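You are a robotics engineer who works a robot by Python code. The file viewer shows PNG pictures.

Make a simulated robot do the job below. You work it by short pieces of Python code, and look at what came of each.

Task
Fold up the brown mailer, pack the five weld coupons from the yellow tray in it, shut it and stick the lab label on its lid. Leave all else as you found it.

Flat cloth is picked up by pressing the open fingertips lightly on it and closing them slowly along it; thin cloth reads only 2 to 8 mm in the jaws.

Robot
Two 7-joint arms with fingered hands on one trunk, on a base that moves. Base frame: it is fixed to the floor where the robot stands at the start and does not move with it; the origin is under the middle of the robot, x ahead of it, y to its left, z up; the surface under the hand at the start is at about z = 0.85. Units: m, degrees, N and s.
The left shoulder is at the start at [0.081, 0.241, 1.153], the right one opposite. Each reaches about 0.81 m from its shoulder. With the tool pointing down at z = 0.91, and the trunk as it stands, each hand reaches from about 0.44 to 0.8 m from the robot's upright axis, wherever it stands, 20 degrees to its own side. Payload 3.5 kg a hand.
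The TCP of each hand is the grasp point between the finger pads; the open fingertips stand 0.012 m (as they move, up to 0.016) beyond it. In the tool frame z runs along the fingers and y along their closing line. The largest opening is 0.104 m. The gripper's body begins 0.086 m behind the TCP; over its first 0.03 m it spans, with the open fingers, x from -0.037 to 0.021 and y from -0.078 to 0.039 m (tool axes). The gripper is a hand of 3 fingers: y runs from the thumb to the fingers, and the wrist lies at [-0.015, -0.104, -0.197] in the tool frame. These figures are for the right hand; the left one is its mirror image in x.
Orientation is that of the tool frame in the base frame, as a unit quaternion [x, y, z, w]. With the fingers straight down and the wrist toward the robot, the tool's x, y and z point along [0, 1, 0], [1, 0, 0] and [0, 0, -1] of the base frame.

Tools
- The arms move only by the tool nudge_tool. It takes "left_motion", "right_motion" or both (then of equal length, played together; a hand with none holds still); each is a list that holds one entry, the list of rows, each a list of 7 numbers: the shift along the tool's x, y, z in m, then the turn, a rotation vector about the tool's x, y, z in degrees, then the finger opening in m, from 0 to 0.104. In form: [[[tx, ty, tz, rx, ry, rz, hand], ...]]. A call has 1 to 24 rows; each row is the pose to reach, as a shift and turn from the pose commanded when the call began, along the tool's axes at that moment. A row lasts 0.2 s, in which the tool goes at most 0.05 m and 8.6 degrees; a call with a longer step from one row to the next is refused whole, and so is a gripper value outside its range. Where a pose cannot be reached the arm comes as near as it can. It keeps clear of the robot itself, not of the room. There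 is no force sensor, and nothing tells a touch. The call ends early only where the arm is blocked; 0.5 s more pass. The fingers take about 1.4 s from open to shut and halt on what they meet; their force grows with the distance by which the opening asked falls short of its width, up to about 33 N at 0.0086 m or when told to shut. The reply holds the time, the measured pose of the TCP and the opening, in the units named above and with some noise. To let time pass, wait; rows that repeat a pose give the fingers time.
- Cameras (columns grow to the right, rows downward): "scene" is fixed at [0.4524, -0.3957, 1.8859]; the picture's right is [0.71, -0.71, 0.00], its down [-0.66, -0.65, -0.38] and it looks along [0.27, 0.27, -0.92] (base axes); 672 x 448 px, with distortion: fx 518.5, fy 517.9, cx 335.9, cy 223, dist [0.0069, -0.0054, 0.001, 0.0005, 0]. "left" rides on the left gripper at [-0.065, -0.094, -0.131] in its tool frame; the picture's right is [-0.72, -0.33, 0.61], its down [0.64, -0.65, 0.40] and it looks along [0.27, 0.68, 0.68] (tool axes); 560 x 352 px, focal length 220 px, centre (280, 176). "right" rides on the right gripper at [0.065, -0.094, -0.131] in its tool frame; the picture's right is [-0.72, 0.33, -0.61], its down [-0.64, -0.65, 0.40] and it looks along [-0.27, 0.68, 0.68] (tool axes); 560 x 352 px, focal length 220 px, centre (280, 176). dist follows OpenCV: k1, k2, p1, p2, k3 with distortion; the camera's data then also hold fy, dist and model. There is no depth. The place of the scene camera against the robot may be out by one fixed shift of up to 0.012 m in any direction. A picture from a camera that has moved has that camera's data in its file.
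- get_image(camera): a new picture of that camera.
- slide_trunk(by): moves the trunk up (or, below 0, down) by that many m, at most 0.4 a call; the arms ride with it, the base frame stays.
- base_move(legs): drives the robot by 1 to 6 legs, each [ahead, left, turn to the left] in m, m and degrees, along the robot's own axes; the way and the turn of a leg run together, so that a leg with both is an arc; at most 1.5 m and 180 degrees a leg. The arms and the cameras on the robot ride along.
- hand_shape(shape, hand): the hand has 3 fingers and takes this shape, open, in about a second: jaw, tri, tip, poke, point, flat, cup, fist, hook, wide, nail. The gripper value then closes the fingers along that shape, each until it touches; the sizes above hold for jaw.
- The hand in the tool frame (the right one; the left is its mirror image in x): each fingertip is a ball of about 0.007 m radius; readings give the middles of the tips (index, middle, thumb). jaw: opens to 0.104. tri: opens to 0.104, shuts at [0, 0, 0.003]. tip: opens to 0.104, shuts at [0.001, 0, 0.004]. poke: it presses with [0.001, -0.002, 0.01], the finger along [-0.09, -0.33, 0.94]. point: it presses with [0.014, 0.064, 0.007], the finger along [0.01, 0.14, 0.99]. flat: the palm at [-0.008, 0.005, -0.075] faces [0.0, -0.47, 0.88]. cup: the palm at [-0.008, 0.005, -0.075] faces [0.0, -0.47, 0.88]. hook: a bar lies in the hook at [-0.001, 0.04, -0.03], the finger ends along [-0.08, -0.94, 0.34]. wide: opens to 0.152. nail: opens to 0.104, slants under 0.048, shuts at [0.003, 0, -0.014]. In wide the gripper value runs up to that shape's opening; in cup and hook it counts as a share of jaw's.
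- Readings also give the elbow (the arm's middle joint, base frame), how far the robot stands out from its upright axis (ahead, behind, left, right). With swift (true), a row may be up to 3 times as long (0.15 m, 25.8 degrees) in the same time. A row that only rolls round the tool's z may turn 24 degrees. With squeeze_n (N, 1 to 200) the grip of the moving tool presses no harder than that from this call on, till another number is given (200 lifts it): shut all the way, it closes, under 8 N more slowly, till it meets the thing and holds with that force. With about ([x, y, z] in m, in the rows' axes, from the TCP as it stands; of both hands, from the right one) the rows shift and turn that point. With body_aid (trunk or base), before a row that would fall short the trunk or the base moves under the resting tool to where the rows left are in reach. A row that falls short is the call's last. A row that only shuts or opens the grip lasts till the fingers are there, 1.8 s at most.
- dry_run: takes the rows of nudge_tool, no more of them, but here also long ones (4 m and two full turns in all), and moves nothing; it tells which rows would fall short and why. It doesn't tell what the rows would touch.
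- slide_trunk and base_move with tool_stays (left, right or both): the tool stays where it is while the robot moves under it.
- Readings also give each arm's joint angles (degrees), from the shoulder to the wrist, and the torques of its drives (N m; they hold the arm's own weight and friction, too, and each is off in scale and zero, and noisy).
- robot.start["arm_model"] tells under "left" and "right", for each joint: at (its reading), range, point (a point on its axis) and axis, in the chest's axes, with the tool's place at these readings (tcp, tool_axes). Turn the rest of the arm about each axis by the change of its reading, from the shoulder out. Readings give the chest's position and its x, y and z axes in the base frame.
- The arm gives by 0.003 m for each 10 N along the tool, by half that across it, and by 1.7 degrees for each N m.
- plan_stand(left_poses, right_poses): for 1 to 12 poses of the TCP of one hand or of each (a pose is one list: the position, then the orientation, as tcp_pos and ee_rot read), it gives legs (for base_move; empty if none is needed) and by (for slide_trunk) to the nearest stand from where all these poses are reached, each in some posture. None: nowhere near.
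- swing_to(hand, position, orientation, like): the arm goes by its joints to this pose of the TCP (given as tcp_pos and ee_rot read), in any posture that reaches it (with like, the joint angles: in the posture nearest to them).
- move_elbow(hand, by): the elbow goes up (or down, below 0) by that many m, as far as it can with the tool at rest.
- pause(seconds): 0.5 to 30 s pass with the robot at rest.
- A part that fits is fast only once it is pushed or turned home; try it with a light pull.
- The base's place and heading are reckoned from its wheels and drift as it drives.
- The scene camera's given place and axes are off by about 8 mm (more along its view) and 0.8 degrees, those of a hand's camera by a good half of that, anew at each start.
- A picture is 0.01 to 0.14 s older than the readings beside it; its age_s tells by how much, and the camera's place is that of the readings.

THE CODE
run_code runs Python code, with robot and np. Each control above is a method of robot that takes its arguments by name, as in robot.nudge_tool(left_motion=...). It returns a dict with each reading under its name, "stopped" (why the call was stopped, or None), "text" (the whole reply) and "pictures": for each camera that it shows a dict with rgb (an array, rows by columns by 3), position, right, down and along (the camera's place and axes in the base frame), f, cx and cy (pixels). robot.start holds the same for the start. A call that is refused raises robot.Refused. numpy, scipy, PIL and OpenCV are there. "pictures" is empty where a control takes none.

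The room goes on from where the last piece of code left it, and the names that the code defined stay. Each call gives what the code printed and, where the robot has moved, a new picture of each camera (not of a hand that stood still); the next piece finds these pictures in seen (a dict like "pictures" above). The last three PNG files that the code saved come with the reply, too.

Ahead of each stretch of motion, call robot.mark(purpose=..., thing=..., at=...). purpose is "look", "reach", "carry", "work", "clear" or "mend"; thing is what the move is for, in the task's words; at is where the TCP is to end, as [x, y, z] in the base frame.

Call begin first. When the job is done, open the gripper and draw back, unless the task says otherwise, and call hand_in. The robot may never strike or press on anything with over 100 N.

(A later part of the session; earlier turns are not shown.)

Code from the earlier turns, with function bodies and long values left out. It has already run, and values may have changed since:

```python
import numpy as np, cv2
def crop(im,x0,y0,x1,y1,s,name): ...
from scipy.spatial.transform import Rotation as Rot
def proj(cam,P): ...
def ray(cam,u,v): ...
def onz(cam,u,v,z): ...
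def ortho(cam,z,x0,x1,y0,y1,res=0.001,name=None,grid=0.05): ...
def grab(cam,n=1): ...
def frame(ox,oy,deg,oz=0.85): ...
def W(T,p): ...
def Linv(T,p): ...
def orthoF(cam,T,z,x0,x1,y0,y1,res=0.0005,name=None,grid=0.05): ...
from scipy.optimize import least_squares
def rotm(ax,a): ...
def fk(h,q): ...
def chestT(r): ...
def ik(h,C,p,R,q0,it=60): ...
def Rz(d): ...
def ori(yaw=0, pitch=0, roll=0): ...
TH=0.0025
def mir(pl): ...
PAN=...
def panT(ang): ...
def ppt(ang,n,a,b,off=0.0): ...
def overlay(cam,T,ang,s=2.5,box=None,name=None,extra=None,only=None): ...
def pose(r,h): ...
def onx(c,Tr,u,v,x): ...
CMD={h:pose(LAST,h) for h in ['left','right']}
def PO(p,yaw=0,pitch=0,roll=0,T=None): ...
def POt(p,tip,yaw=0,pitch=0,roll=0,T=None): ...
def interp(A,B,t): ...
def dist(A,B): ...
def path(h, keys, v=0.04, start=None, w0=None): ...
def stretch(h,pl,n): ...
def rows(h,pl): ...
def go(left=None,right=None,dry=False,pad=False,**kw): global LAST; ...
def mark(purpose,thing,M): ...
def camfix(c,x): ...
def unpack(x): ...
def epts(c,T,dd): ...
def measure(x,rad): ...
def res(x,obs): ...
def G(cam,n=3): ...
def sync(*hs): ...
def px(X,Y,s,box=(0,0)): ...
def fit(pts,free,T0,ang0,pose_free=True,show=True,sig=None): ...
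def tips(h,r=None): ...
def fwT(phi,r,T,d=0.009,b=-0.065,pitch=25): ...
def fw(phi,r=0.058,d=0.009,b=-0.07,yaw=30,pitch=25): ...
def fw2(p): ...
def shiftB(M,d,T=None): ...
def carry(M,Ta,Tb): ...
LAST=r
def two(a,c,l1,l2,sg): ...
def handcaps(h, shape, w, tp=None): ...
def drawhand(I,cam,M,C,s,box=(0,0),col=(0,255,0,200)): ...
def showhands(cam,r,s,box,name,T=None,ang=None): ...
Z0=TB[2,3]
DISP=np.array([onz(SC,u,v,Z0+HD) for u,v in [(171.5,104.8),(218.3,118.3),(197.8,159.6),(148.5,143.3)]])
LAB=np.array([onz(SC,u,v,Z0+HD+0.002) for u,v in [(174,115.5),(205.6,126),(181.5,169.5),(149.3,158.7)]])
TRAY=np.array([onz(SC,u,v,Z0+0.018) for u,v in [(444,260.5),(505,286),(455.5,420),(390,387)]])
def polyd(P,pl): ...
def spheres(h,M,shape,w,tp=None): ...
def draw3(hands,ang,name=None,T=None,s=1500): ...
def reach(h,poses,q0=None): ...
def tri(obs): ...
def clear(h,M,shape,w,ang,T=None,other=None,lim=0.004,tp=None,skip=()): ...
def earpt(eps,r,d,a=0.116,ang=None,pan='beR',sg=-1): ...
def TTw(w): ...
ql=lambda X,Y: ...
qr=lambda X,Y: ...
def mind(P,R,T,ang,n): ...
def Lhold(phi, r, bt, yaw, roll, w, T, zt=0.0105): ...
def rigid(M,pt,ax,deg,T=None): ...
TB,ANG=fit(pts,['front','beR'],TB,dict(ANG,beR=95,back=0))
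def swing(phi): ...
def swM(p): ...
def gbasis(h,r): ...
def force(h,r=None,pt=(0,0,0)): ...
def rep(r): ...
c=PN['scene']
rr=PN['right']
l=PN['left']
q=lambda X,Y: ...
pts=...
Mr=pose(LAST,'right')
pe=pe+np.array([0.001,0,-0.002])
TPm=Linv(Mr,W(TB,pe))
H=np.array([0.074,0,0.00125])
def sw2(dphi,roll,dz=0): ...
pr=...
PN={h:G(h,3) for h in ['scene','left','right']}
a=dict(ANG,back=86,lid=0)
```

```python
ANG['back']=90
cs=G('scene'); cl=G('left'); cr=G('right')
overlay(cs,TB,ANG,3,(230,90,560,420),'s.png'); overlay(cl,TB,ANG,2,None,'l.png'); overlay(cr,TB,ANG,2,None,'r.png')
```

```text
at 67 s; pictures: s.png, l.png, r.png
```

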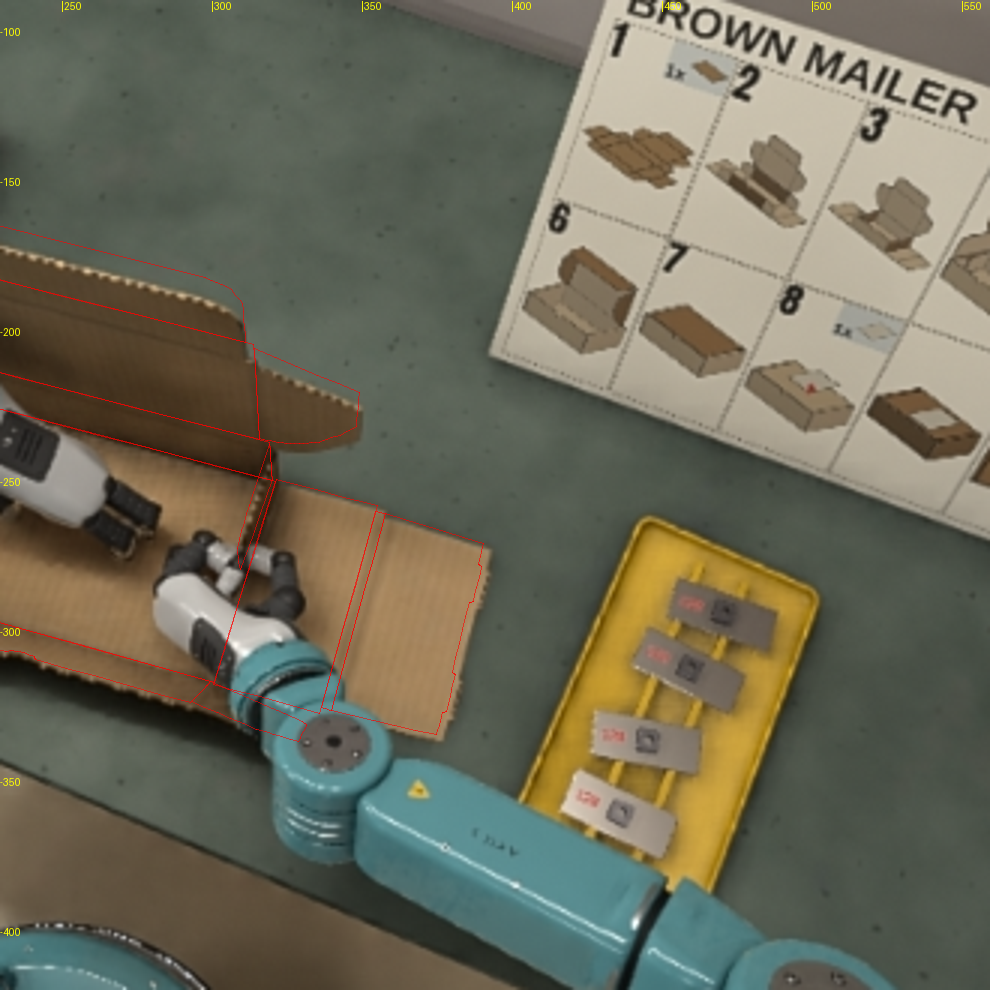

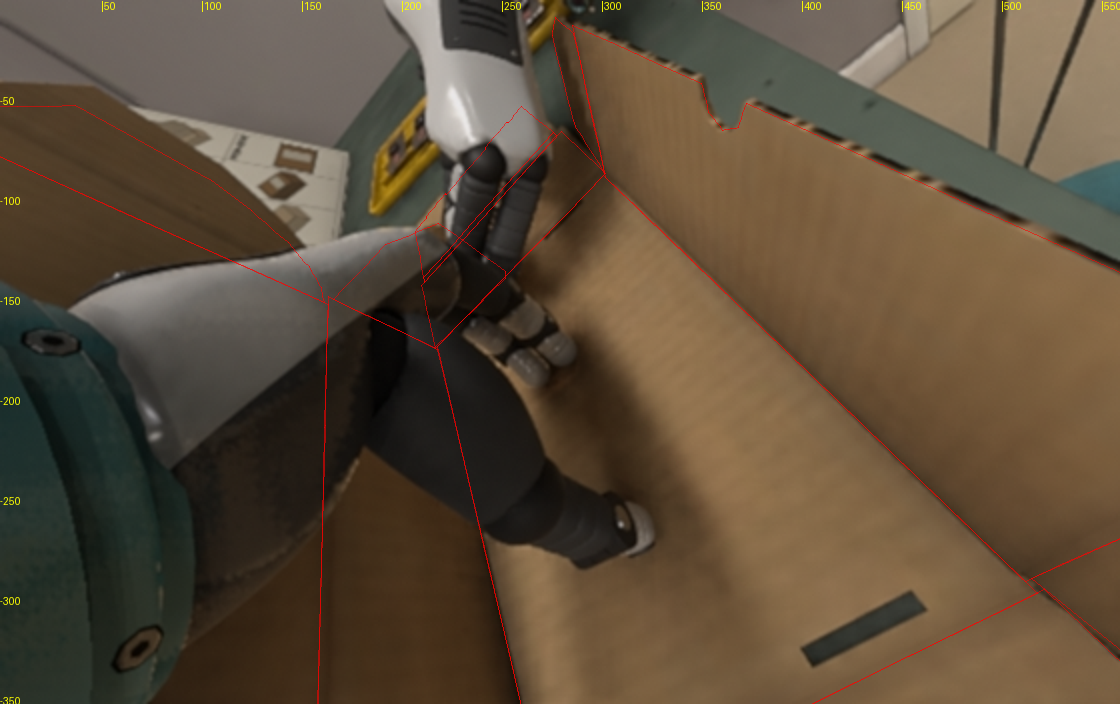

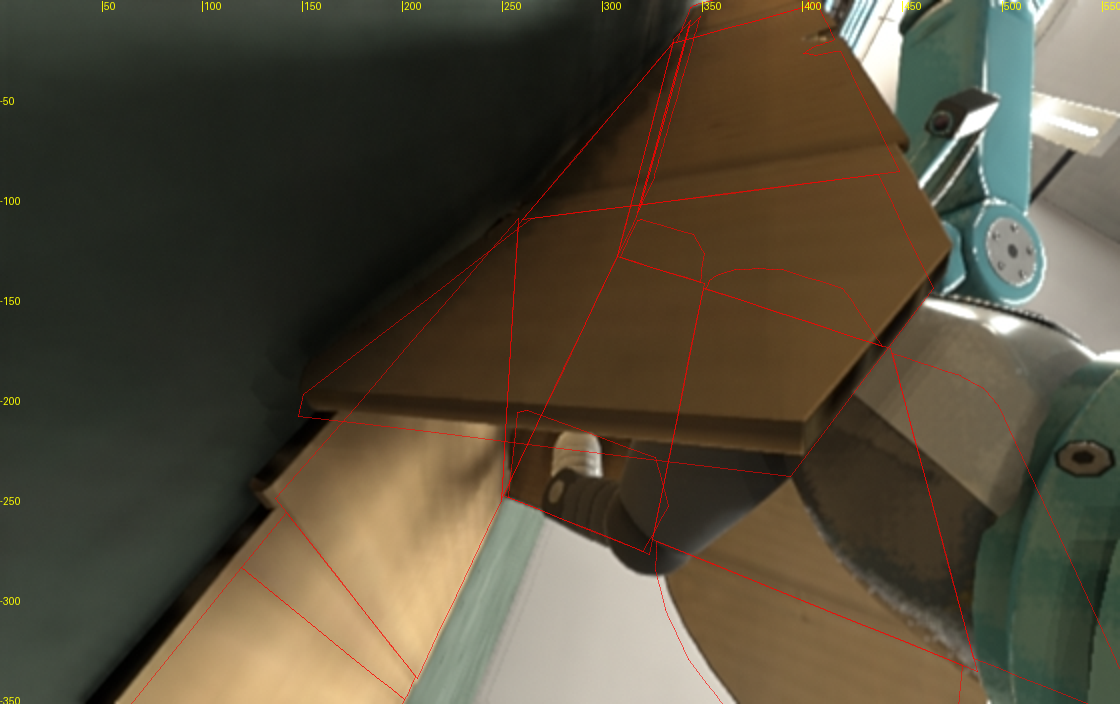

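```python
print(force('left'),force('right')); print(np.round(tips('left'),4)); print(np.round(tips('right'),4))
print(np.round(Linv(TB,DISP if DISP.shape[1]==3 else np.c_[DISP,np.zeros(len(DISP))]),3)); print(np.round(Linv(TB,LAB),3))
print(np.round(Linv(TB,TRAY if TRAY.shape[1]==3 else np.c_[TRAY,np.zeros(len(TRAY))]),3))
print(LAST.keys())
A90=dict(ANG,back=91); A62=dict(ANG,back=62)
for ph,w,A_ in [(91,0.088,A90),(62,0.104,A62)]:
    M,pit=Lhold(ph,0.036,0.097,-5,-58,w,TB)
    y=w/2+0.0075
    print(ph,round(pit,1),'thumb',np.round(Linv(TB,W(M,[0,-y,0.0025])),4),'mid',np.round(Linv(TB,W(M,[0.011,y,0.004])),4),clear('left',M,'jaw',w,A_),reach('left',[M]))
M,pit=Lhold(91,0.036,0.097,-5,-58,0.088,TB)
draw3([('left',M,'jaw',0.088),('right',CMD['right'],'nail',0.0)],A90,'d.png')
```

```text
[  2.7  -0.1 -19.7] [ 4.1  3.9 -6.6]
[[-0.0065 -0.0253  0.0095]
 [ 0.0115 -0.025   0.009 ]
 [ 0.0001  0.0593  0.0124]]
[[ 0.0078 -0.1035  0.025 ]
 [-0.0224 -0.1085  0.06  ]
 [ 0.0102 -0.1176  0.0286]]
[[0.288 0.291 0.076]
 [0.283 0.179 0.076]
 [0.174 0.184 0.076]
 [0.183 0.3   0.076]]
[[0.262 0.274 0.078]
 [0.255 0.198 0.078]
 [0.141 0.207 0.078]
 [0.147 0.282 0.078]]
[[ 0.114 -0.366  0.018]
 [ 0.093 -0.495  0.018]
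 [-0.184 -0.444  0.018]
 [-0.159 -0.315  0.018]]
dict_keys(['stopped', 'text', 'clock', 'left_tcp_pos', 'left_ee_rot', 'left_gripper_width', 'left_shape', 'left_fingertips', 'left_joint angles', 'left_joint torques', 'left_elbow', 'right_tcp_pos', 'right_ee_rot', 'right_gripper_width', 'right_shape', 'right_fingertips', 'right_joint angles', 'right_joint torques', 'right_elbow', "right joints allow a turn about the tool's z of", 'trunk travel left (down, up)', 'robot x, y, heading', 'stands out', 'chest position', 'chest axes', 'pictures'])
91 12.7 thumb [-0.0169  0.1101  0.0105] mid [0.0858 0.1057 0.0233] index3|beL:-10 middle3|beL:-10 index2|beL:-6 middle2|beL:-2 palm|beL:-1 thumb1|base:0 index1|back:0 thumb1|outL:1 index2|back:1 thumb1|table:3 middle1|back:4 [47]
62 6.9 thumb [-0.0184  0.1117  0.0105] mid [0.1009 0.1058 0.0147] middle3|beL:-10 index2|beL:-9 middle2|beL:-7 index2|back:-4 index3|beL:-2 thumb1|base:0 index1|back:0 thumb1|outL:0 index1|beL:2 thumb1|table:3 [48]
at 67 s; pictures: d.png
```

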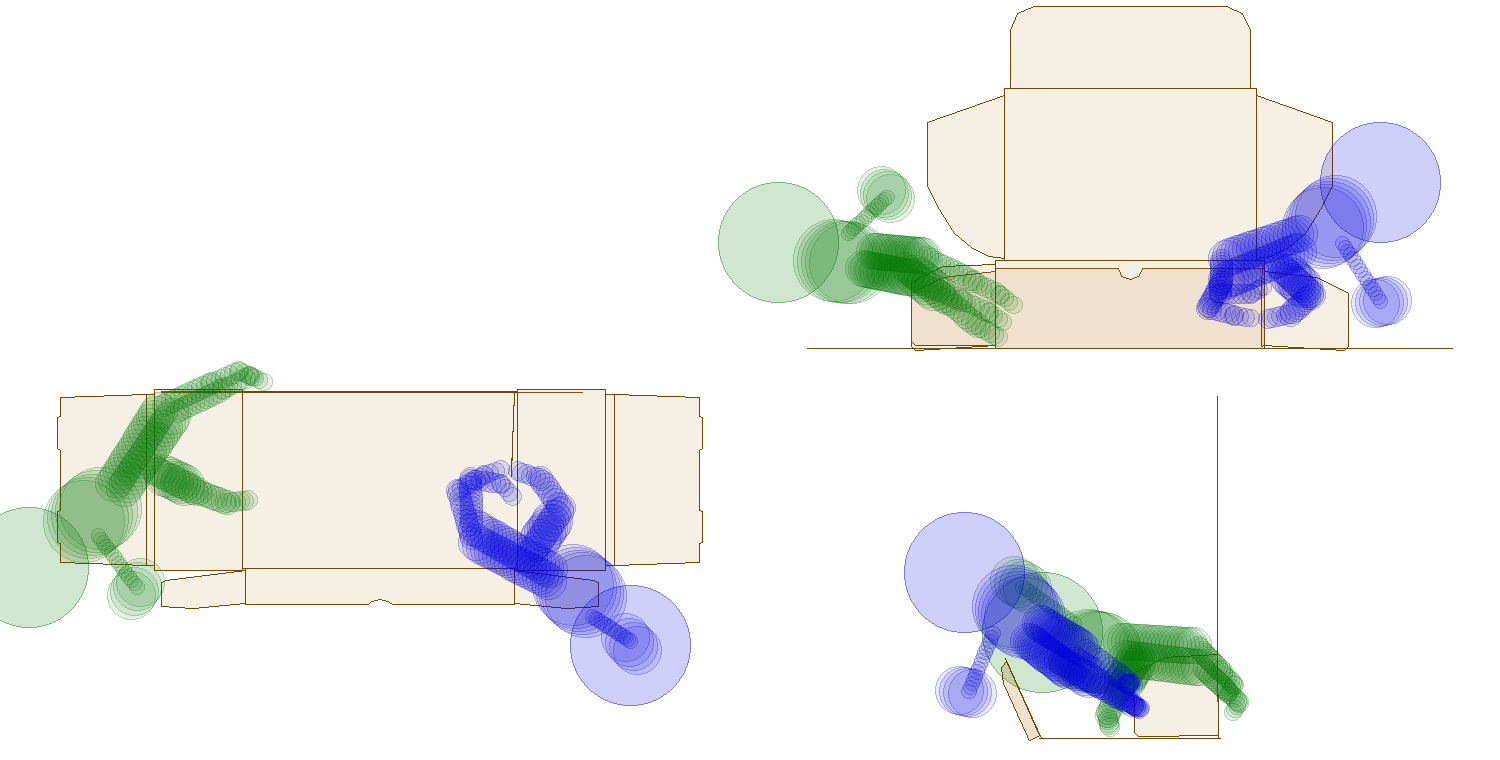

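```python
from scipy.optimize import minimize
def dists(h,M,shape,w,ang,T=None,only=None):
    T=TB if T is None else T
    P,R,N=spheres(h,M,shape,w); o={}
    for n,Tp in panT(ang).items():
        if only and n not in only: continue
        Q=Linv(T@Tp,P); o[n]=np.hypot(polyd(Q[:,:2],PAN[n][3]),Q[:,2]-TH/2)-TH/2-R
    o['table']=P[:,2]-Z0-R
    return o,N
res=[]
import itertools
for bt,r_,yaw,roll in itertools.product([0.097,0.085,0.07,0.06],[0.036,0.046,0.055],[-10,0,10,20],[-45,-52,-60,-68]):
    w=0.095
    M,pit=Lhold(91,r_,bt,yaw,roll,w,TB); y=w/2+0.0075
    th=Linv(TB,W(M,[0,-y,0.0025]))
    A_=dict(ANG,back=91,front=90,feL=0)
    o,N=dists('left',M,'jaw',w,A_,only=['back','lid','duL','front','feL','inL','outL'])
    m=min(o['back'][N!='index1'].min()+0.002,o['lid'].min(),o['duL'].min(),o['front'].min(),o['feL'].min(),o['inL'].min(),o['outL'][N!='thumb1'].min())
    if m<0.001: continue
    eps=[e for e in range(0,121,10) if dists('left',M,'jaw',w,dict(A_,beL=e),only=['beL'])[0]['beL'].min()>-0.001]
    res.append((round(th[1],3),round(th[0],3),bt,r_,yaw,roll,round(pit),round(m*1000),eps))
for x in sorted(res)[:40]: print(x)
```

```text
(np.float64(0.101), np.float64(-0.025), 0.097, 0.036, 0, -68, 12, 3, [40, 50, 60, 70, 80, 90, 100, 110, 120])
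(np.float64(0.101), np.float64(-0.025), 0.097, 0.036, 0, -60, 12, 2, [40, 50, 60, 70, 80, 90, 100, 110, 120])
(np.float64(0.101), np.float64(-0.022), 0.097, 0.046, 0, -68, 17, 2, [30, 40, 50, 60, 70, 80, 90, 100, 110, 120])
(np.float64(0.101), np.float64(-0.022), 0.097, 0.046, 0, -60, 17, 1, [40, 50, 60, 70, 80, 90, 100, 110, 120])
(np.float64(0.101), np.float64(-0.019), 0.097, 0.055, 0, -68, 22, 2, [40, 50, 60, 70, 80, 90, 100, 110, 120])
(np.float64(0.107), np.float64(-0.023), 0.085, 0.036, -10, -68, 12, 2, [30, 40, 50, 60, 70, 80, 90, 100, 110, 120])
(np.float64(0.107), np.float64(-0.02), 0.085, 0.046, -10, -68, 17, 1, [30, 40, 50, 60, 70, 80, 90, 100, 110, 120])
(np.float64(0.118), np.float64(-0.016), 0.097, 0.055, -10, -68, 22, 5, [20, 30, 40, 50, 60, 70, 80, 90, 100, 110, 120])
(np.float64(0.119), np.float64(-0.023), 0.097, 0.036, -10, -68, 12, 5, [30, 40, 50, 60, 70, 80, 90, 100, 110, 120])
(np.float64(0.119), np.float64(-0.02), 0.097, 0.046, -10, -68, 17, 5, [20, 30, 40, 50, 60, 70, 80, 90, 100, 110, 120])
(np.float64(0.119), np.float64(-0.02), 0.097, 0.046, -10, -60, 17, 4, [30, 40, 50, 60, 70, 80, 90, 100, 110, 120])
(np.float64(0.12), np.float64(-0.023), 0.097, 0.036, -10, -60, 12, 5, [20, 30, 40, 50, 60, 70, 80, 90, 100, 110, 120])
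(np.float64(0.12), np.float64(-0.022), 0.097, 0.036, -10, -52, 12, 3, [30, 40, 50, 60, 70, 80, 90, 100, 110, 120])
(np.float64(0.12), np.float64(-0.02), 0.097, 0.046, -10, -52, 18, 2, [30, 40, 50, 60, 70, 80, 90, 100, 110, 120])
(np.float64(0.121), np.float64(-0.022), 0.097, 0.036, -10, -45, 12, 2, [40, 50, 60, 70, 80, 90, 100, 110, 120])
at 67 s; pictures: none, as the robot has not moved
```

```python
ANG['back']=91
M0=pose(LAST,'right')
def panM(ang,n): return TB@panT(ang)[n]
def rc(ph,eps,extra=0):
    M=panM(dict(ANG,back=ph,beR=eps),'beR')@np.linalg.inv(panM(ANG,'beR'))@M0
    if extra:
        Q=np.eye(4); Q[:3,:3]=rotm([0,1,0],np.radians(extra)); c=np.array(TPm); Q[:3,3]=c-Q[:3,:3]@c; M=M@Q
    return M
print(TPm, Linv(panM(ANG,'beR'),W(M0,TPm)), dist(M0,CMD['right']))
OL=('left',CMD['left'],'jaw',0.07)
def ypr(M):
    R=TB[:3,:3].T@M[:3,:3]
    s=least_squares(lambda x:Rot.from_matrix(ori(*x).T@R).as_rotvec(),[45,0,0]); return np.round(s.x)
K1=[(84,92),(76,93),(68,98),(60,106),(53,116),(47,125),(42,118),(40,100)]
for ph,e in K1:
    M=rc(ph,e); print(ph,e,ypr(M),np.round(Linv(TB,W(M,TPm)),3),clear('right',M,'nail',0.0,dict(ANG,back=ph,beR=e),other=OL,lim=0.008,skip=('beR',)),reach('right',[M]))
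TT=np.array([0.001,-0.0277,-0.015])
def fe(ph,eps,s,r,d=0.0085): return ppt(dict(front=ph,feR=eps),'feR',-0.074-s,-(0.112+r),-d)
K2=[(65,-8,0.05,0.055,0.016,20),(65,-8,0.05,0.055,0.0085,20),(87,0,0.048,0.055,0.0085,20),(86,30,0.046,0.05,0.0085,24),(80,60,0.044,0.048,0.0085,28),(72,90,0.042,0.05,0.0085,30),(66,110,0.042,0.052,0.0085,30),(66,125,0.042,0.052,0.0085,30)]
for ph,e,s_,r_,d_,yw in K2:
    p=fe(ph,e,s_,r_,d_); M=POt(p,TT,yw,0,0)
    print(ph,e,np.round(p,3),clear('right',M,'nail',0.04,dict(ANG,back=37,beR=55,front=ph,feR=e),other=OL,lim=0.008),reach('right',[M]))
```

```text
[ 0.00134203 -0.00312919 -0.01171962] [ 0.0993743  -0.17380988  0.0005717 ] (np.float64(0.0014682720894067809), np.float64(0.07334332237404516))
84 92 [ 89.  -0. -50.] [ 0.015 -0.111  0.033]  [22]
76 93 [ 88.  -1. -42.] [ 0.02  -0.109  0.041]  [24]
68 98 [ 83.  -3. -34.] [ 0.027 -0.104  0.048] index3|OTHER:7 index2|OTHER:8 [26]
60 106 [ 77.  -7. -27.] [ 0.035 -0.096  0.053] index3|OTHER:5 index2|OTHER:7 [31]
53 116 [ 70. -15. -22.] [ 0.045 -0.086  0.055] palm|OTHER:-1 index3|OTHER:1 [39]
47 125 [ 64. -22. -18.] [ 0.054 -0.077  0.055] palm|OTHER:6 [42]
42 118 [ 71. -20. -11.] [ 0.056 -0.084  0.059]  [49]
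40 100 [84. -7. -6.] [ 0.054 -0.102  0.064]  [50]
65 -8 [-0.116 -0.164  0.037] thumb1|feR:7 [3]
65 -8 [-0.11  -0.165  0.04 ] thumb1|feR:-0 [4]
87 0 [-0.085 -0.167  0.049] thumb1|feR:-1 [8]
86 30 [-0.06  -0.16   0.048] thumb1|feR:-1 [13]
80 60 [-0.045 -0.143  0.051] thumb1|feR:-1 [17]
72 90 [-0.039 -0.121  0.057] thumb1|feR:-2 thumb2|feR:6 [19]
66 110 [-0.044 -0.102  0.061] thumb1|feR:-2 thumb2|feR:1 [19]
66 125 [-0.048 -0.089  0.059] thumb2|feR:-3 thumb1|feR:-2 index3|OTHER:3 index2|OTHER:5 index1|OTHER:7 [19]
at 67 s; pictures: none, as the robot has not moved
```

```python
def rc2(ph,eps):
    Ma=rc(ph,eps); Mb=rc(ph,92+0.45*(eps-92)); Mb[:3,3]+=W(Ma,TPm)-W(Mb,TPm); return Mb
K1=[(84,92),(76,93),(68,97),(60,104),(53,114),(47,125),(42,112),(40,92),(39,76)]
keys=[]
for ph,e in K1:
    M=rc2(ph,e); print(ph,e,ypr(M),np.round(Linv(TB,W(M,TPm)),3),clear('right',M,'nail',0.0,dict(ANG,back=ph,beR=e),other=OL,lim=0.008,skip=('beR',)))
    keys.append((M,0.0,0.02))
Mrel=keys[-1][0]
Mup=shiftB(Mrel,[-0.025,-0.006,0.028])
print(clear('right',Mup,'nail',0.04,dict(ANG,back=37,beR=55),other=OL,lim=0.01))
keys+=[(shiftB(Mrel,[0,-0.004,0]),0.02,0.002),(Mup,0.04,0.02)]
p=path('right',keys); print(len(p))
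mark('work','mailer back wall and right ear',Mrel)
r=go(right=p)
cs=G('scene'); cl=G('left'); cr=G('right')
ANG.update(back=37,beR=55)
overlay(cs,TB,ANG,3,(130,90,460,420),'s.png'); overlay(cl,TB,ANG,2,None,'l.png'); overlay(cr,TB,ANG,2,None,'r.png')
```

```text
84 92 [ 89.  -0. -50.] [ 0.015 -0.111  0.033] 
76 93 [ 89.  -0. -42.] [ 0.02  -0.109  0.041] 
68 97 [ 87.  -1. -34.] [ 0.027 -0.105  0.048] 
60 104 [ 84.  -3. -26.] [ 0.035 -0.098  0.053] index3|OTHER:6 index2|OTHER:7
53 114 [ 81.  -7. -19.] [ 0.044 -0.087  0.056] index3|OTHER:4
47 125 [ 78. -11. -14.] [ 0.054 -0.077  0.055] index3|OTHER:8 palm|OTHER:8
42 112 [83. -7. -8.] [ 0.054 -0.089  0.061] 
40 92 [89. -1. -6.] [ 0.054 -0.111  0.065] 
39 76 [94.  5. -5.] [ 0.056 -0.128  0.064] 

16
t 70.6 stopped None
  left box [0.0011 0.016  0.0141] err mm [ 0.1 -0.   9.1] deg 2.0 w 0.0701 jaw q [57.6, 22.0, -62.4, 90.1, 74.2, -69.0, -37.8]
     tips [[-0.0067, 0.0418, 0.0039], [0.0113, 0.0414, 0.0046], [-0.0002, -0.0429, 0.0031]] tq [5.16, 2.13, -0.25, -1.76, -1.68, -0.85, -0.11] elbow [-0.162  0.328  0.187]
  right box [ 0.0329 -0.1282  0.0803] err mm [-0.3  1.1 -0.2] deg 0.3 w 0.0404 nail q [87.4, 47.0, -94.3, 95.0, 115.2, -49.0, -60.2]
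     tips [[0.0022, 0.0268, -0.0139], [-0.0089, -0.0043, -0.0473], [0.0003, -0.028, -0.0148]] tq [15.27, 0.23, 6.51, 0.86, 0.25, 0.36, 0.23] elbow [-0.155 -0.441  0.323]
  TEXT: ["right joints allow a turn about the tool's z of: [20.0, -140.0]"]
  force L [  2.3   0.4 -20.6] R [ 0.2  0.1 -1.7]
at 71 s; pictures: scene, right, s.png, l.png, r.png
```

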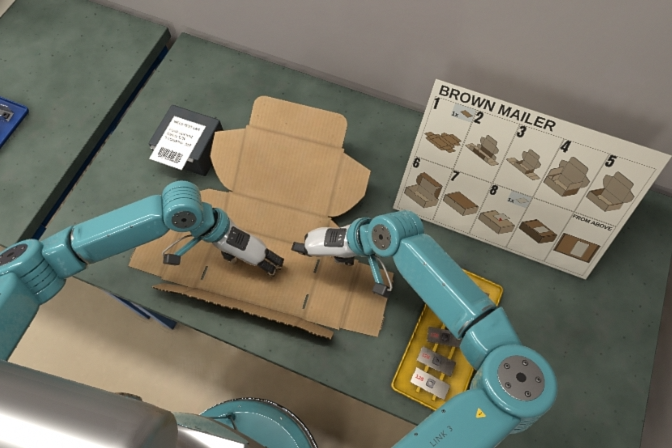

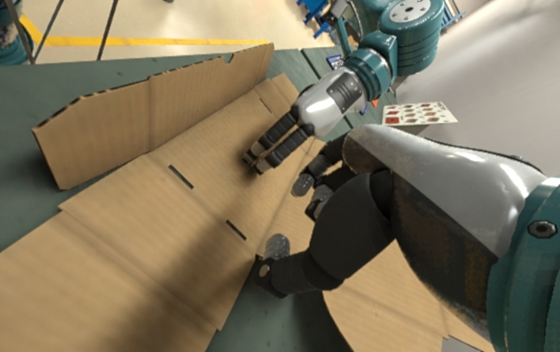

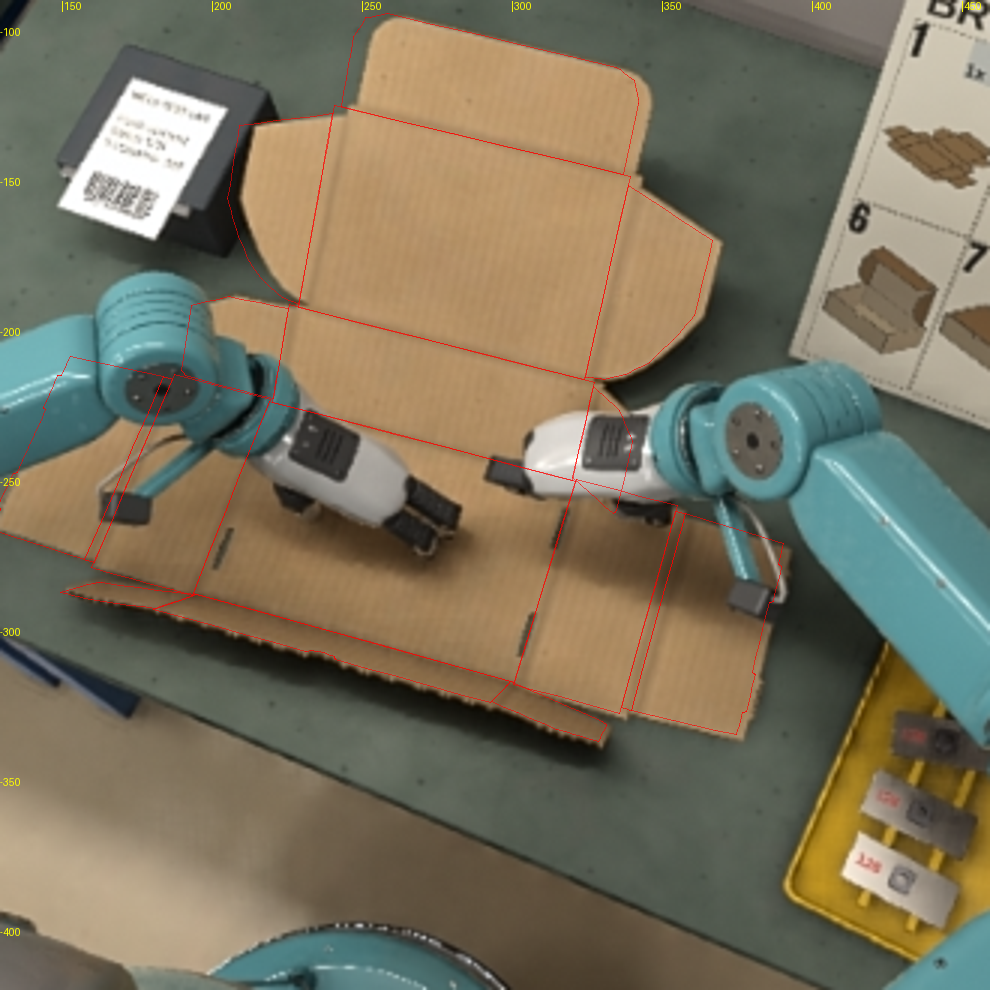

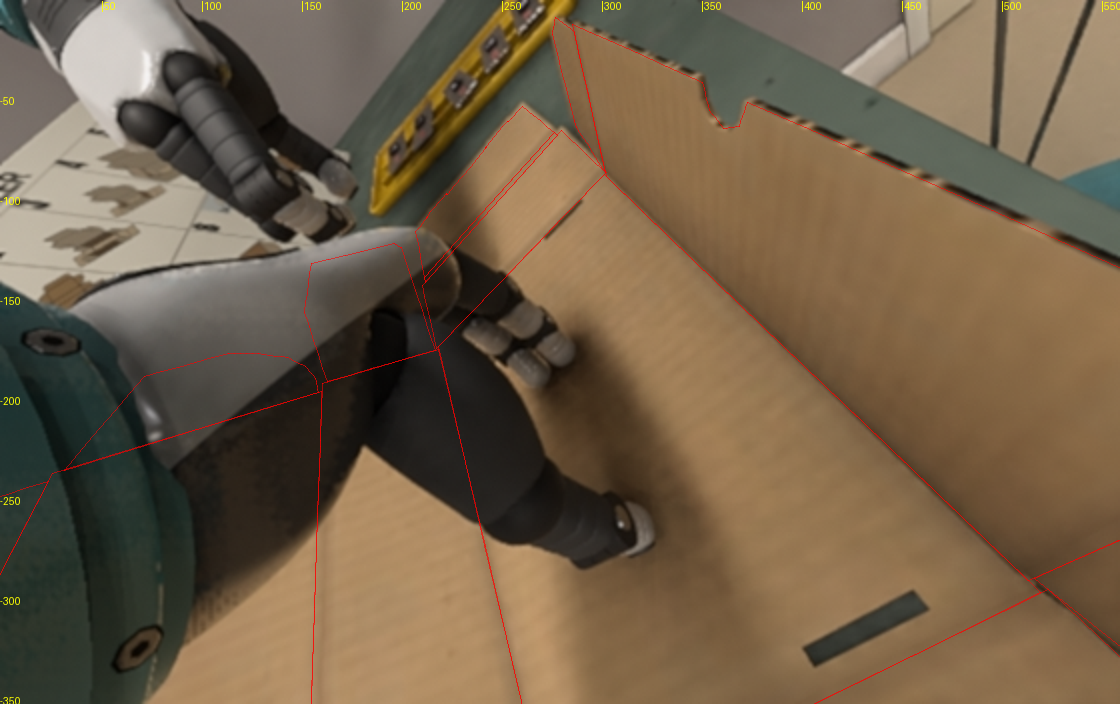

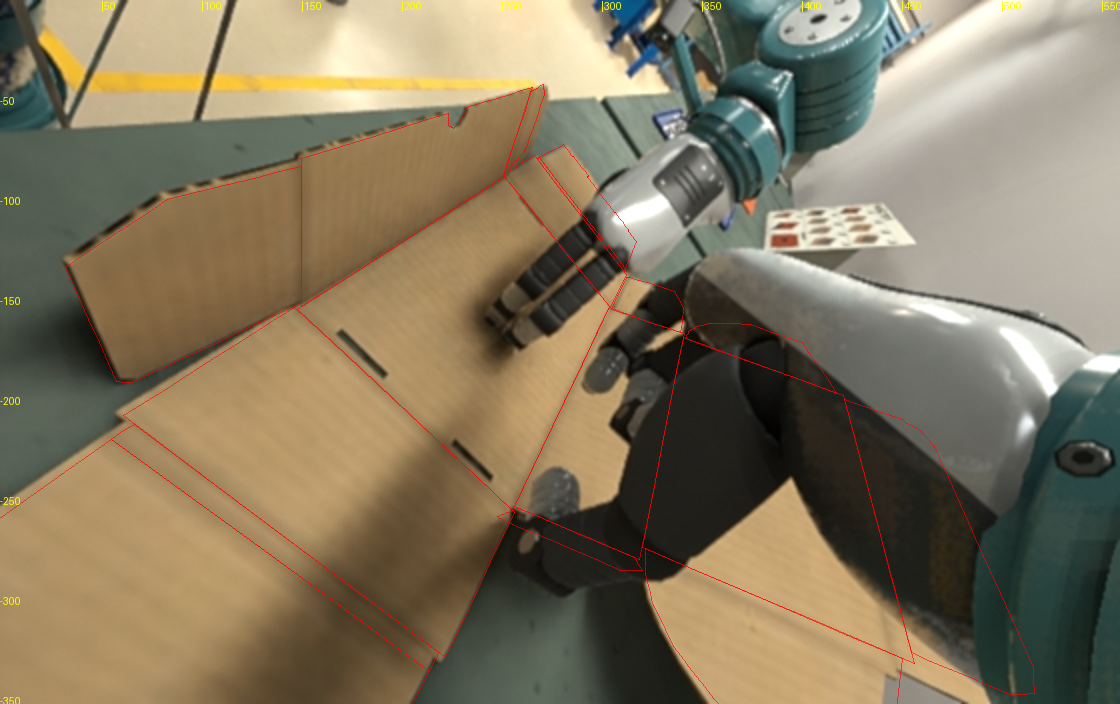

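```python
ANG.update(back=33,beR=55)
K2=[(65,-8,0.05,0.055,0.015,42,-8),(65,-8,0.05,0.055,0.0085,42,-8),(87,0,0.048,0.055,0.0085,40,-6),(86,30,0.046,0.05,0.0085,38,-4),(80,60,0.044,0.048,0.0085,36,-2),(72,90,0.042,0.05,0.0085,34,0),(66,110,0.042,0.052,0.0085,32,0),(66,127,0.042,0.052,0.0085,30,0)]
Ms=[]
for ph,e,s_,r_,d_,yw,pt in K2:
    p=fe(ph,e,s_,r_,d_); M=POt(p,TT,yw,pt,0); Ms.append(M)
    print(ph,e,np.round(p,3),clear('right',M,'nail',0.04,dict(ANG,front=ph,feR=e),other=OL,lim=0.008),reach('right',[M]))
Ma=POt([-0.085,-0.165,0.092],TT,56,-6,0); Mb=POt([-0.124,-0.165,0.072],TT,44,-8,0); Mc=POt([-0.122,-0.164,0.05],TT,42,-8,0)
p=path('right',[(Ma,0.04,0.045),(Mb,0.04,0.035),(Mc,0.04,0.03),(Ms[0],0.04,0.02)])
for M,w in p: print(np.round(Linv(TB,W(M,TT)),3),clear('right',M,'nail',w,ANG,other=OL,lim=0.008))
print(reach('right',[m for m,w in p]))
p2=path('right',[(M,0.04,0.016) for M in Ms[1:]],start=Ms[0],w0=0.04)
go(right=p+p2,dry=True)
```

```text
65 -8 [-0.116 -0.164  0.037] index1|feR:4 thumb1|feR:6 [10]
65 -8 [-0.11  -0.165  0.04 ] thumb1|feR:-0 thumb2|feR:5 [10]
87 0 [-0.085 -0.167  0.049] thumb1|feR:-0 [13]
86 30 [-0.06  -0.16   0.048] thumb1|feR:-1 [17]
80 60 [-0.045 -0.143  0.051] thumb1|feR:-1 [19]
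72 90 [-0.039 -0.121  0.057] thumb1|feR:-2 thumb2|feR:7 middle1|feR:7 [20]
66 110 [-0.044 -0.102  0.061] thumb1|feR:-2 thumb2|feR:2 [19]
66 127 [-0.048 -0.087  0.059] thumb2|feR:-3 thumb1|feR:-2 index3|OTHER:2 index2|OTHER:3 index1|OTHER:5 [19]
[ 0.009 -0.161  0.093] 
[-0.015 -0.162  0.092] 
[-0.039 -0.164  0.092] 
[-0.062 -0.164  0.092] 
[-0.085 -0.165  0.092] 
[-0.105 -0.165  0.082] 
[-0.124 -0.165  0.072] 
[-0.122 -0.164  0.05 ] index1|feR:3 thumb1|feR:8
[-0.116 -0.164  0.037] index1|feR:3 thumb1|feR:7
[40, 32, 25, 19, 13, 9, 5, 7, 10]
21 rows; every row is in reach
right fingertips at the last pose, as now bent (base frame): [[0.601, -0.098, 0.908], [0.595, -0.13, 0.942], [0.575, -0.146, 0.909]]
at 71 s; pictures: scene
```

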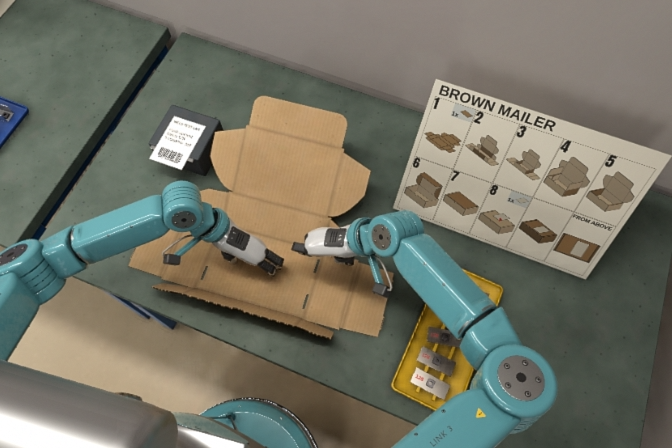

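```python
mark('work','mailer front right ear',Ms[-1])
r=go(right=p+p2)
cs=G('scene'); cl=G('left'); cr=G('right')
ANG.update(front=66,feR=125)
overlay(cs,TB,ANG,3,(130,90,460,420),'s.png'); overlay(cl,TB,ANG,2,None,'l.png'); overlay(cr,TB,ANG,2,None,'r.png')
```

```text
t 75.3 stopped None
  left box [0.001  0.0159 0.0146] err mm [ 0.  -0.1  9.6] deg 2.0 w 0.0701 jaw q [57.5, 22.1, -62.4, 90.1, 74.3, -68.9, -38.0]
     tips [[-0.0067, 0.0418, 0.0039], [0.0113, 0.0414, 0.0046], [-0.0002, -0.0429, 0.0031]] tq [4.32, 1.67, -0.35, -1.49, -1.62, -0.64, -0.14] elbow [-0.165  0.331  0.189]
  right box [-0.0234 -0.0769  0.0445] err mm [ 0.6 -2.4  0.9] deg 0.3 w 0.0404 nail q [83.2, 39.9, -100.9, 124.5, 35.1, -63.7, 70.3]
     tips [[0.0012, 0.0254, -0.0138], [-0.0095, -0.0042, -0.0474], [0.0031, -0.0282, -0.0148]] tq [12.43, -0.34, 6.11, 3.81, -0.57, 1.14, 0.45] elbow [-0.134 -0.409  0.3  ]
  TEXT: ["right joints allow a turn about the tool's z of: [90.0, -40.0]"]
  force L [  2.5  -1.1 -21.6] R [-0.4  4.  -1.6]
at 76 s; pictures: scene, right, s.png, l.png, r.png
```

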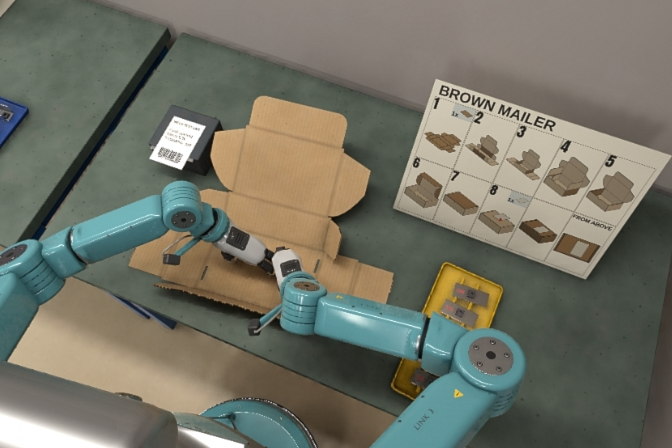

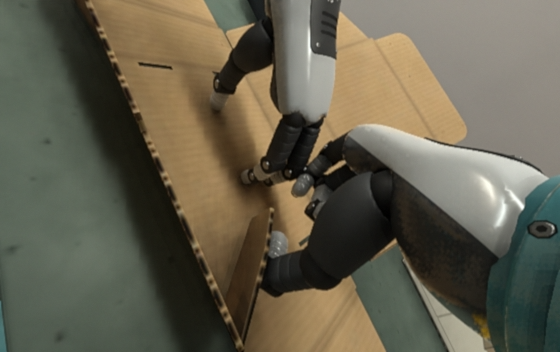

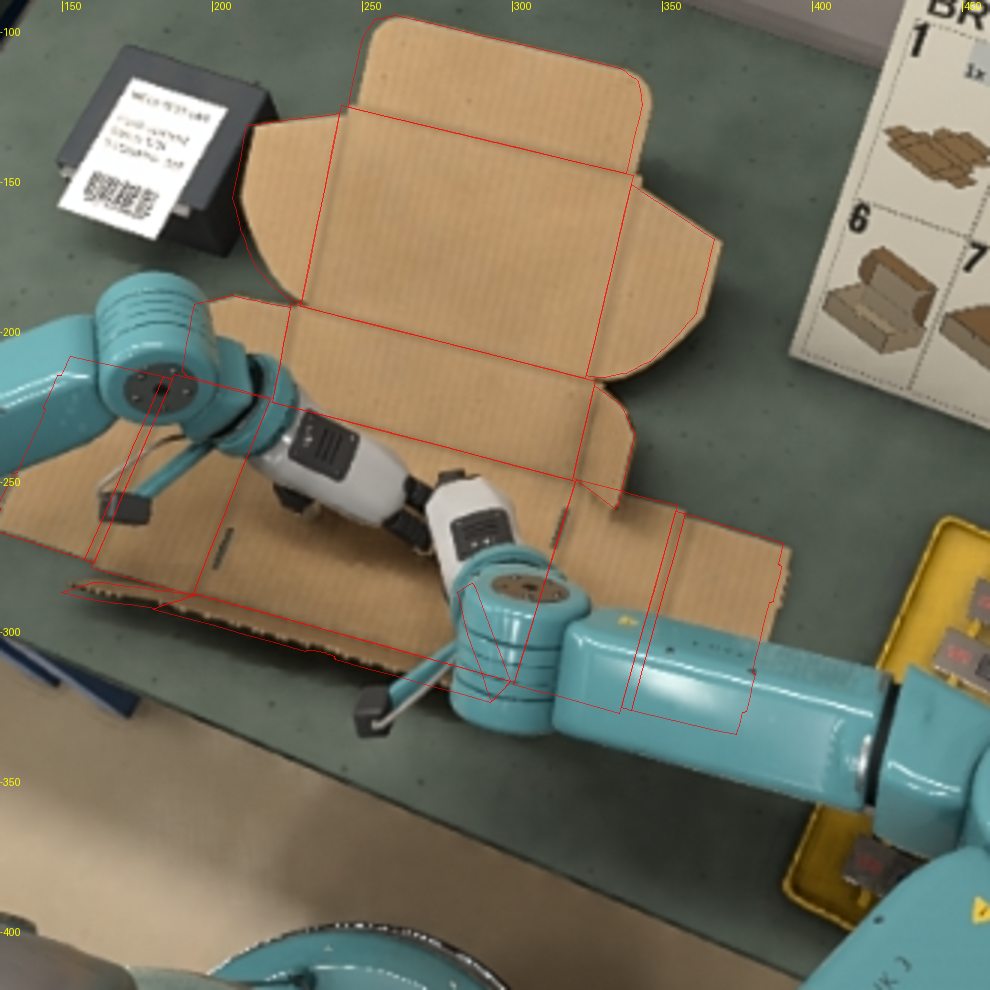

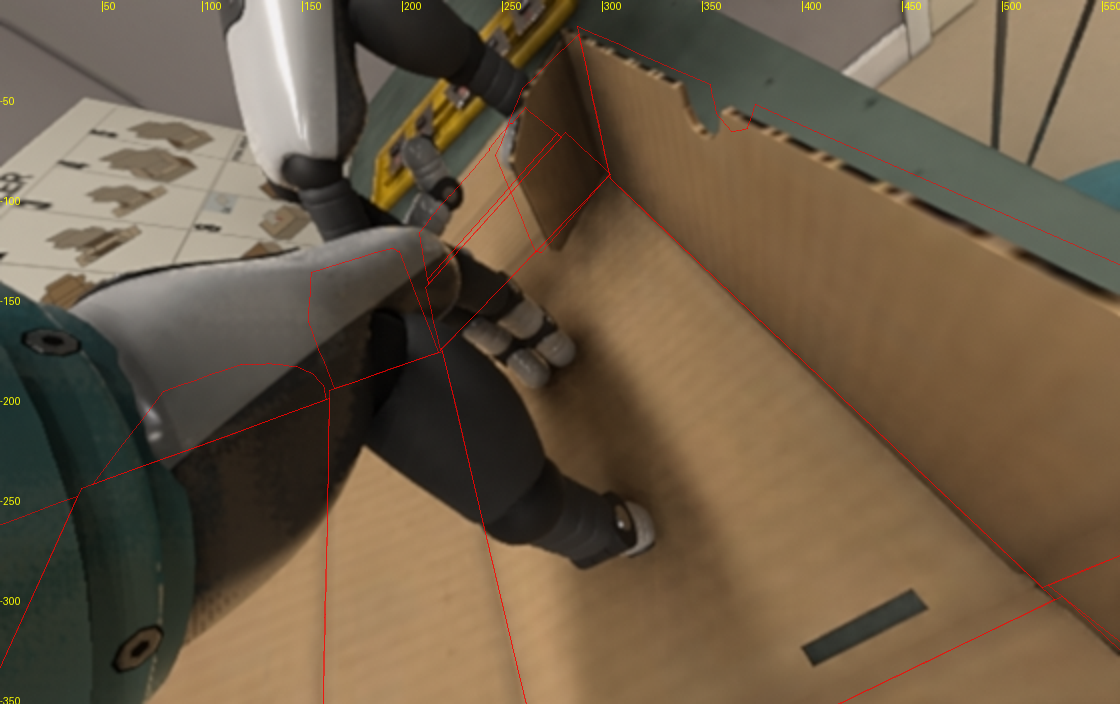

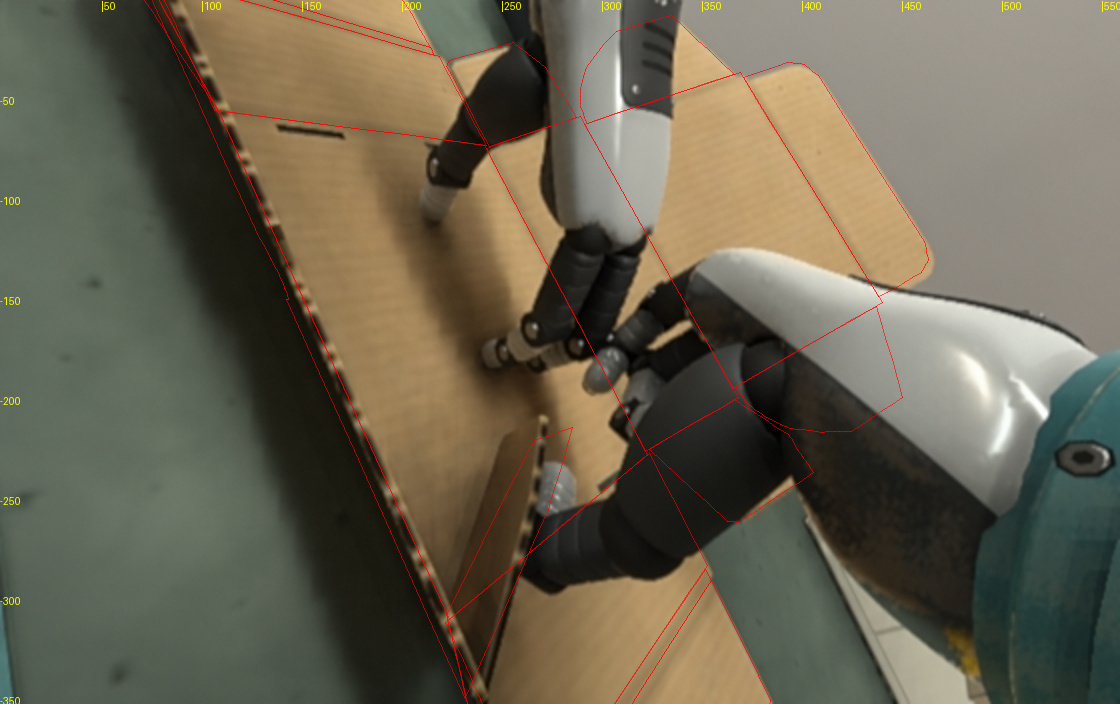

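```python
ANG.update(front=66,feR=57)
K=[(POt([-0.044,-0.125,0.06],TT,36,0,0),0.04,0.025),(POt([-0.04,-0.175,0.06],TT,48,0,0),0.04,0.035),(POt([-0.018,-0.25,0.048],TT,68,2,0),0.04,0.04),(POt([0,-0.281,0.019],TT,84,5,0),0.04,0.03)]
p=path('right',K)
for M,w in p[2:]: print(np.round(Linv(TB,W(M,TT)),3),clear('right',M,'nail',w,ANG,other=OL,lim=0.008))
Mn=POt([0,-0.278,0.0072],TT,84,5,0); print(clear('right',Mn,'nail',0.04,ANG,lim=0.012))
print(reach('right',[m for m,w in p]+[Mn]))
mark('reach','mailer right side wall',K[-1][0])
r=go(right=p)
cs=G('scene'); cl=G('left'); cr=G('right')
overlay(cs,TB,ANG,3,(130,90,460,420),'s.png'); overlay(cl,TB,ANG,2,None,'l.png'); overlay(cr,TB,ANG,2.5,None,'r.png')
```

```text
[-0.042 -0.15   0.06 ] thumb1|feR:-7 thumb2|feR:7
[-0.04  -0.175  0.06 ] 
[-0.033 -0.2    0.056] 
[-0.026 -0.225  0.052] 
[-0.018 -0.25   0.048] 
[-0.009 -0.266  0.034] 
[ 0.    -0.281  0.019] 
thumb1|table:-1 index1|inR:1 thumb2|table:2 index1|table:4 thumb1|inR:4 index2|inR:7 index2|table:10
[19, 19, 19, 21, 25, 30, 35, 43, 52, 53]
t 77.8 stopped None
  left box [0.001  0.0159 0.0143] err mm [ 0.  -0.1  9.3] deg 2.0 w 0.0704 jaw q [57.6, 22.0, -62.4, 90.0, 74.4, -69.1, -37.9]
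     tips [[-0.0067, 0.0418, 0.0039], [0.0113, 0.0414, 0.0046], [-0.0002, -0.0429, 0.0031]] tq [5.03, 1.44, -0.59, -1.72, -1.9, -0.7, -0.11] elbow [-0.163  0.329  0.189]
  right box [ 0.0043 -0.2553  0.0084] err mm [ 0.3 -2.9  1.9] deg 0.2 w 0.0404 nail q [84.0, 61.5, -104.4, 92.0, 128.8, -44.8, -77.7]
     tips [[0.0008, 0.0274, -0.0143], [-0.0095, -0.0042, -0.0474], [0.0012, -0.0278, -0.0144]] tq [13.53, 1.63, 5.64, 1.41, 0.12, 0.26, 0.32] elbow [-0.212 -0.495  0.316]
  TEXT: ["right joints allow a turn about the tool's z of: [30.0, -130.0]"]
  force L [  2.8  -0.7 -22. ] R [ 0.4  0.4 -2. ]
at 78 s; pictures: scene, right, s.png, l.png, r.png
```

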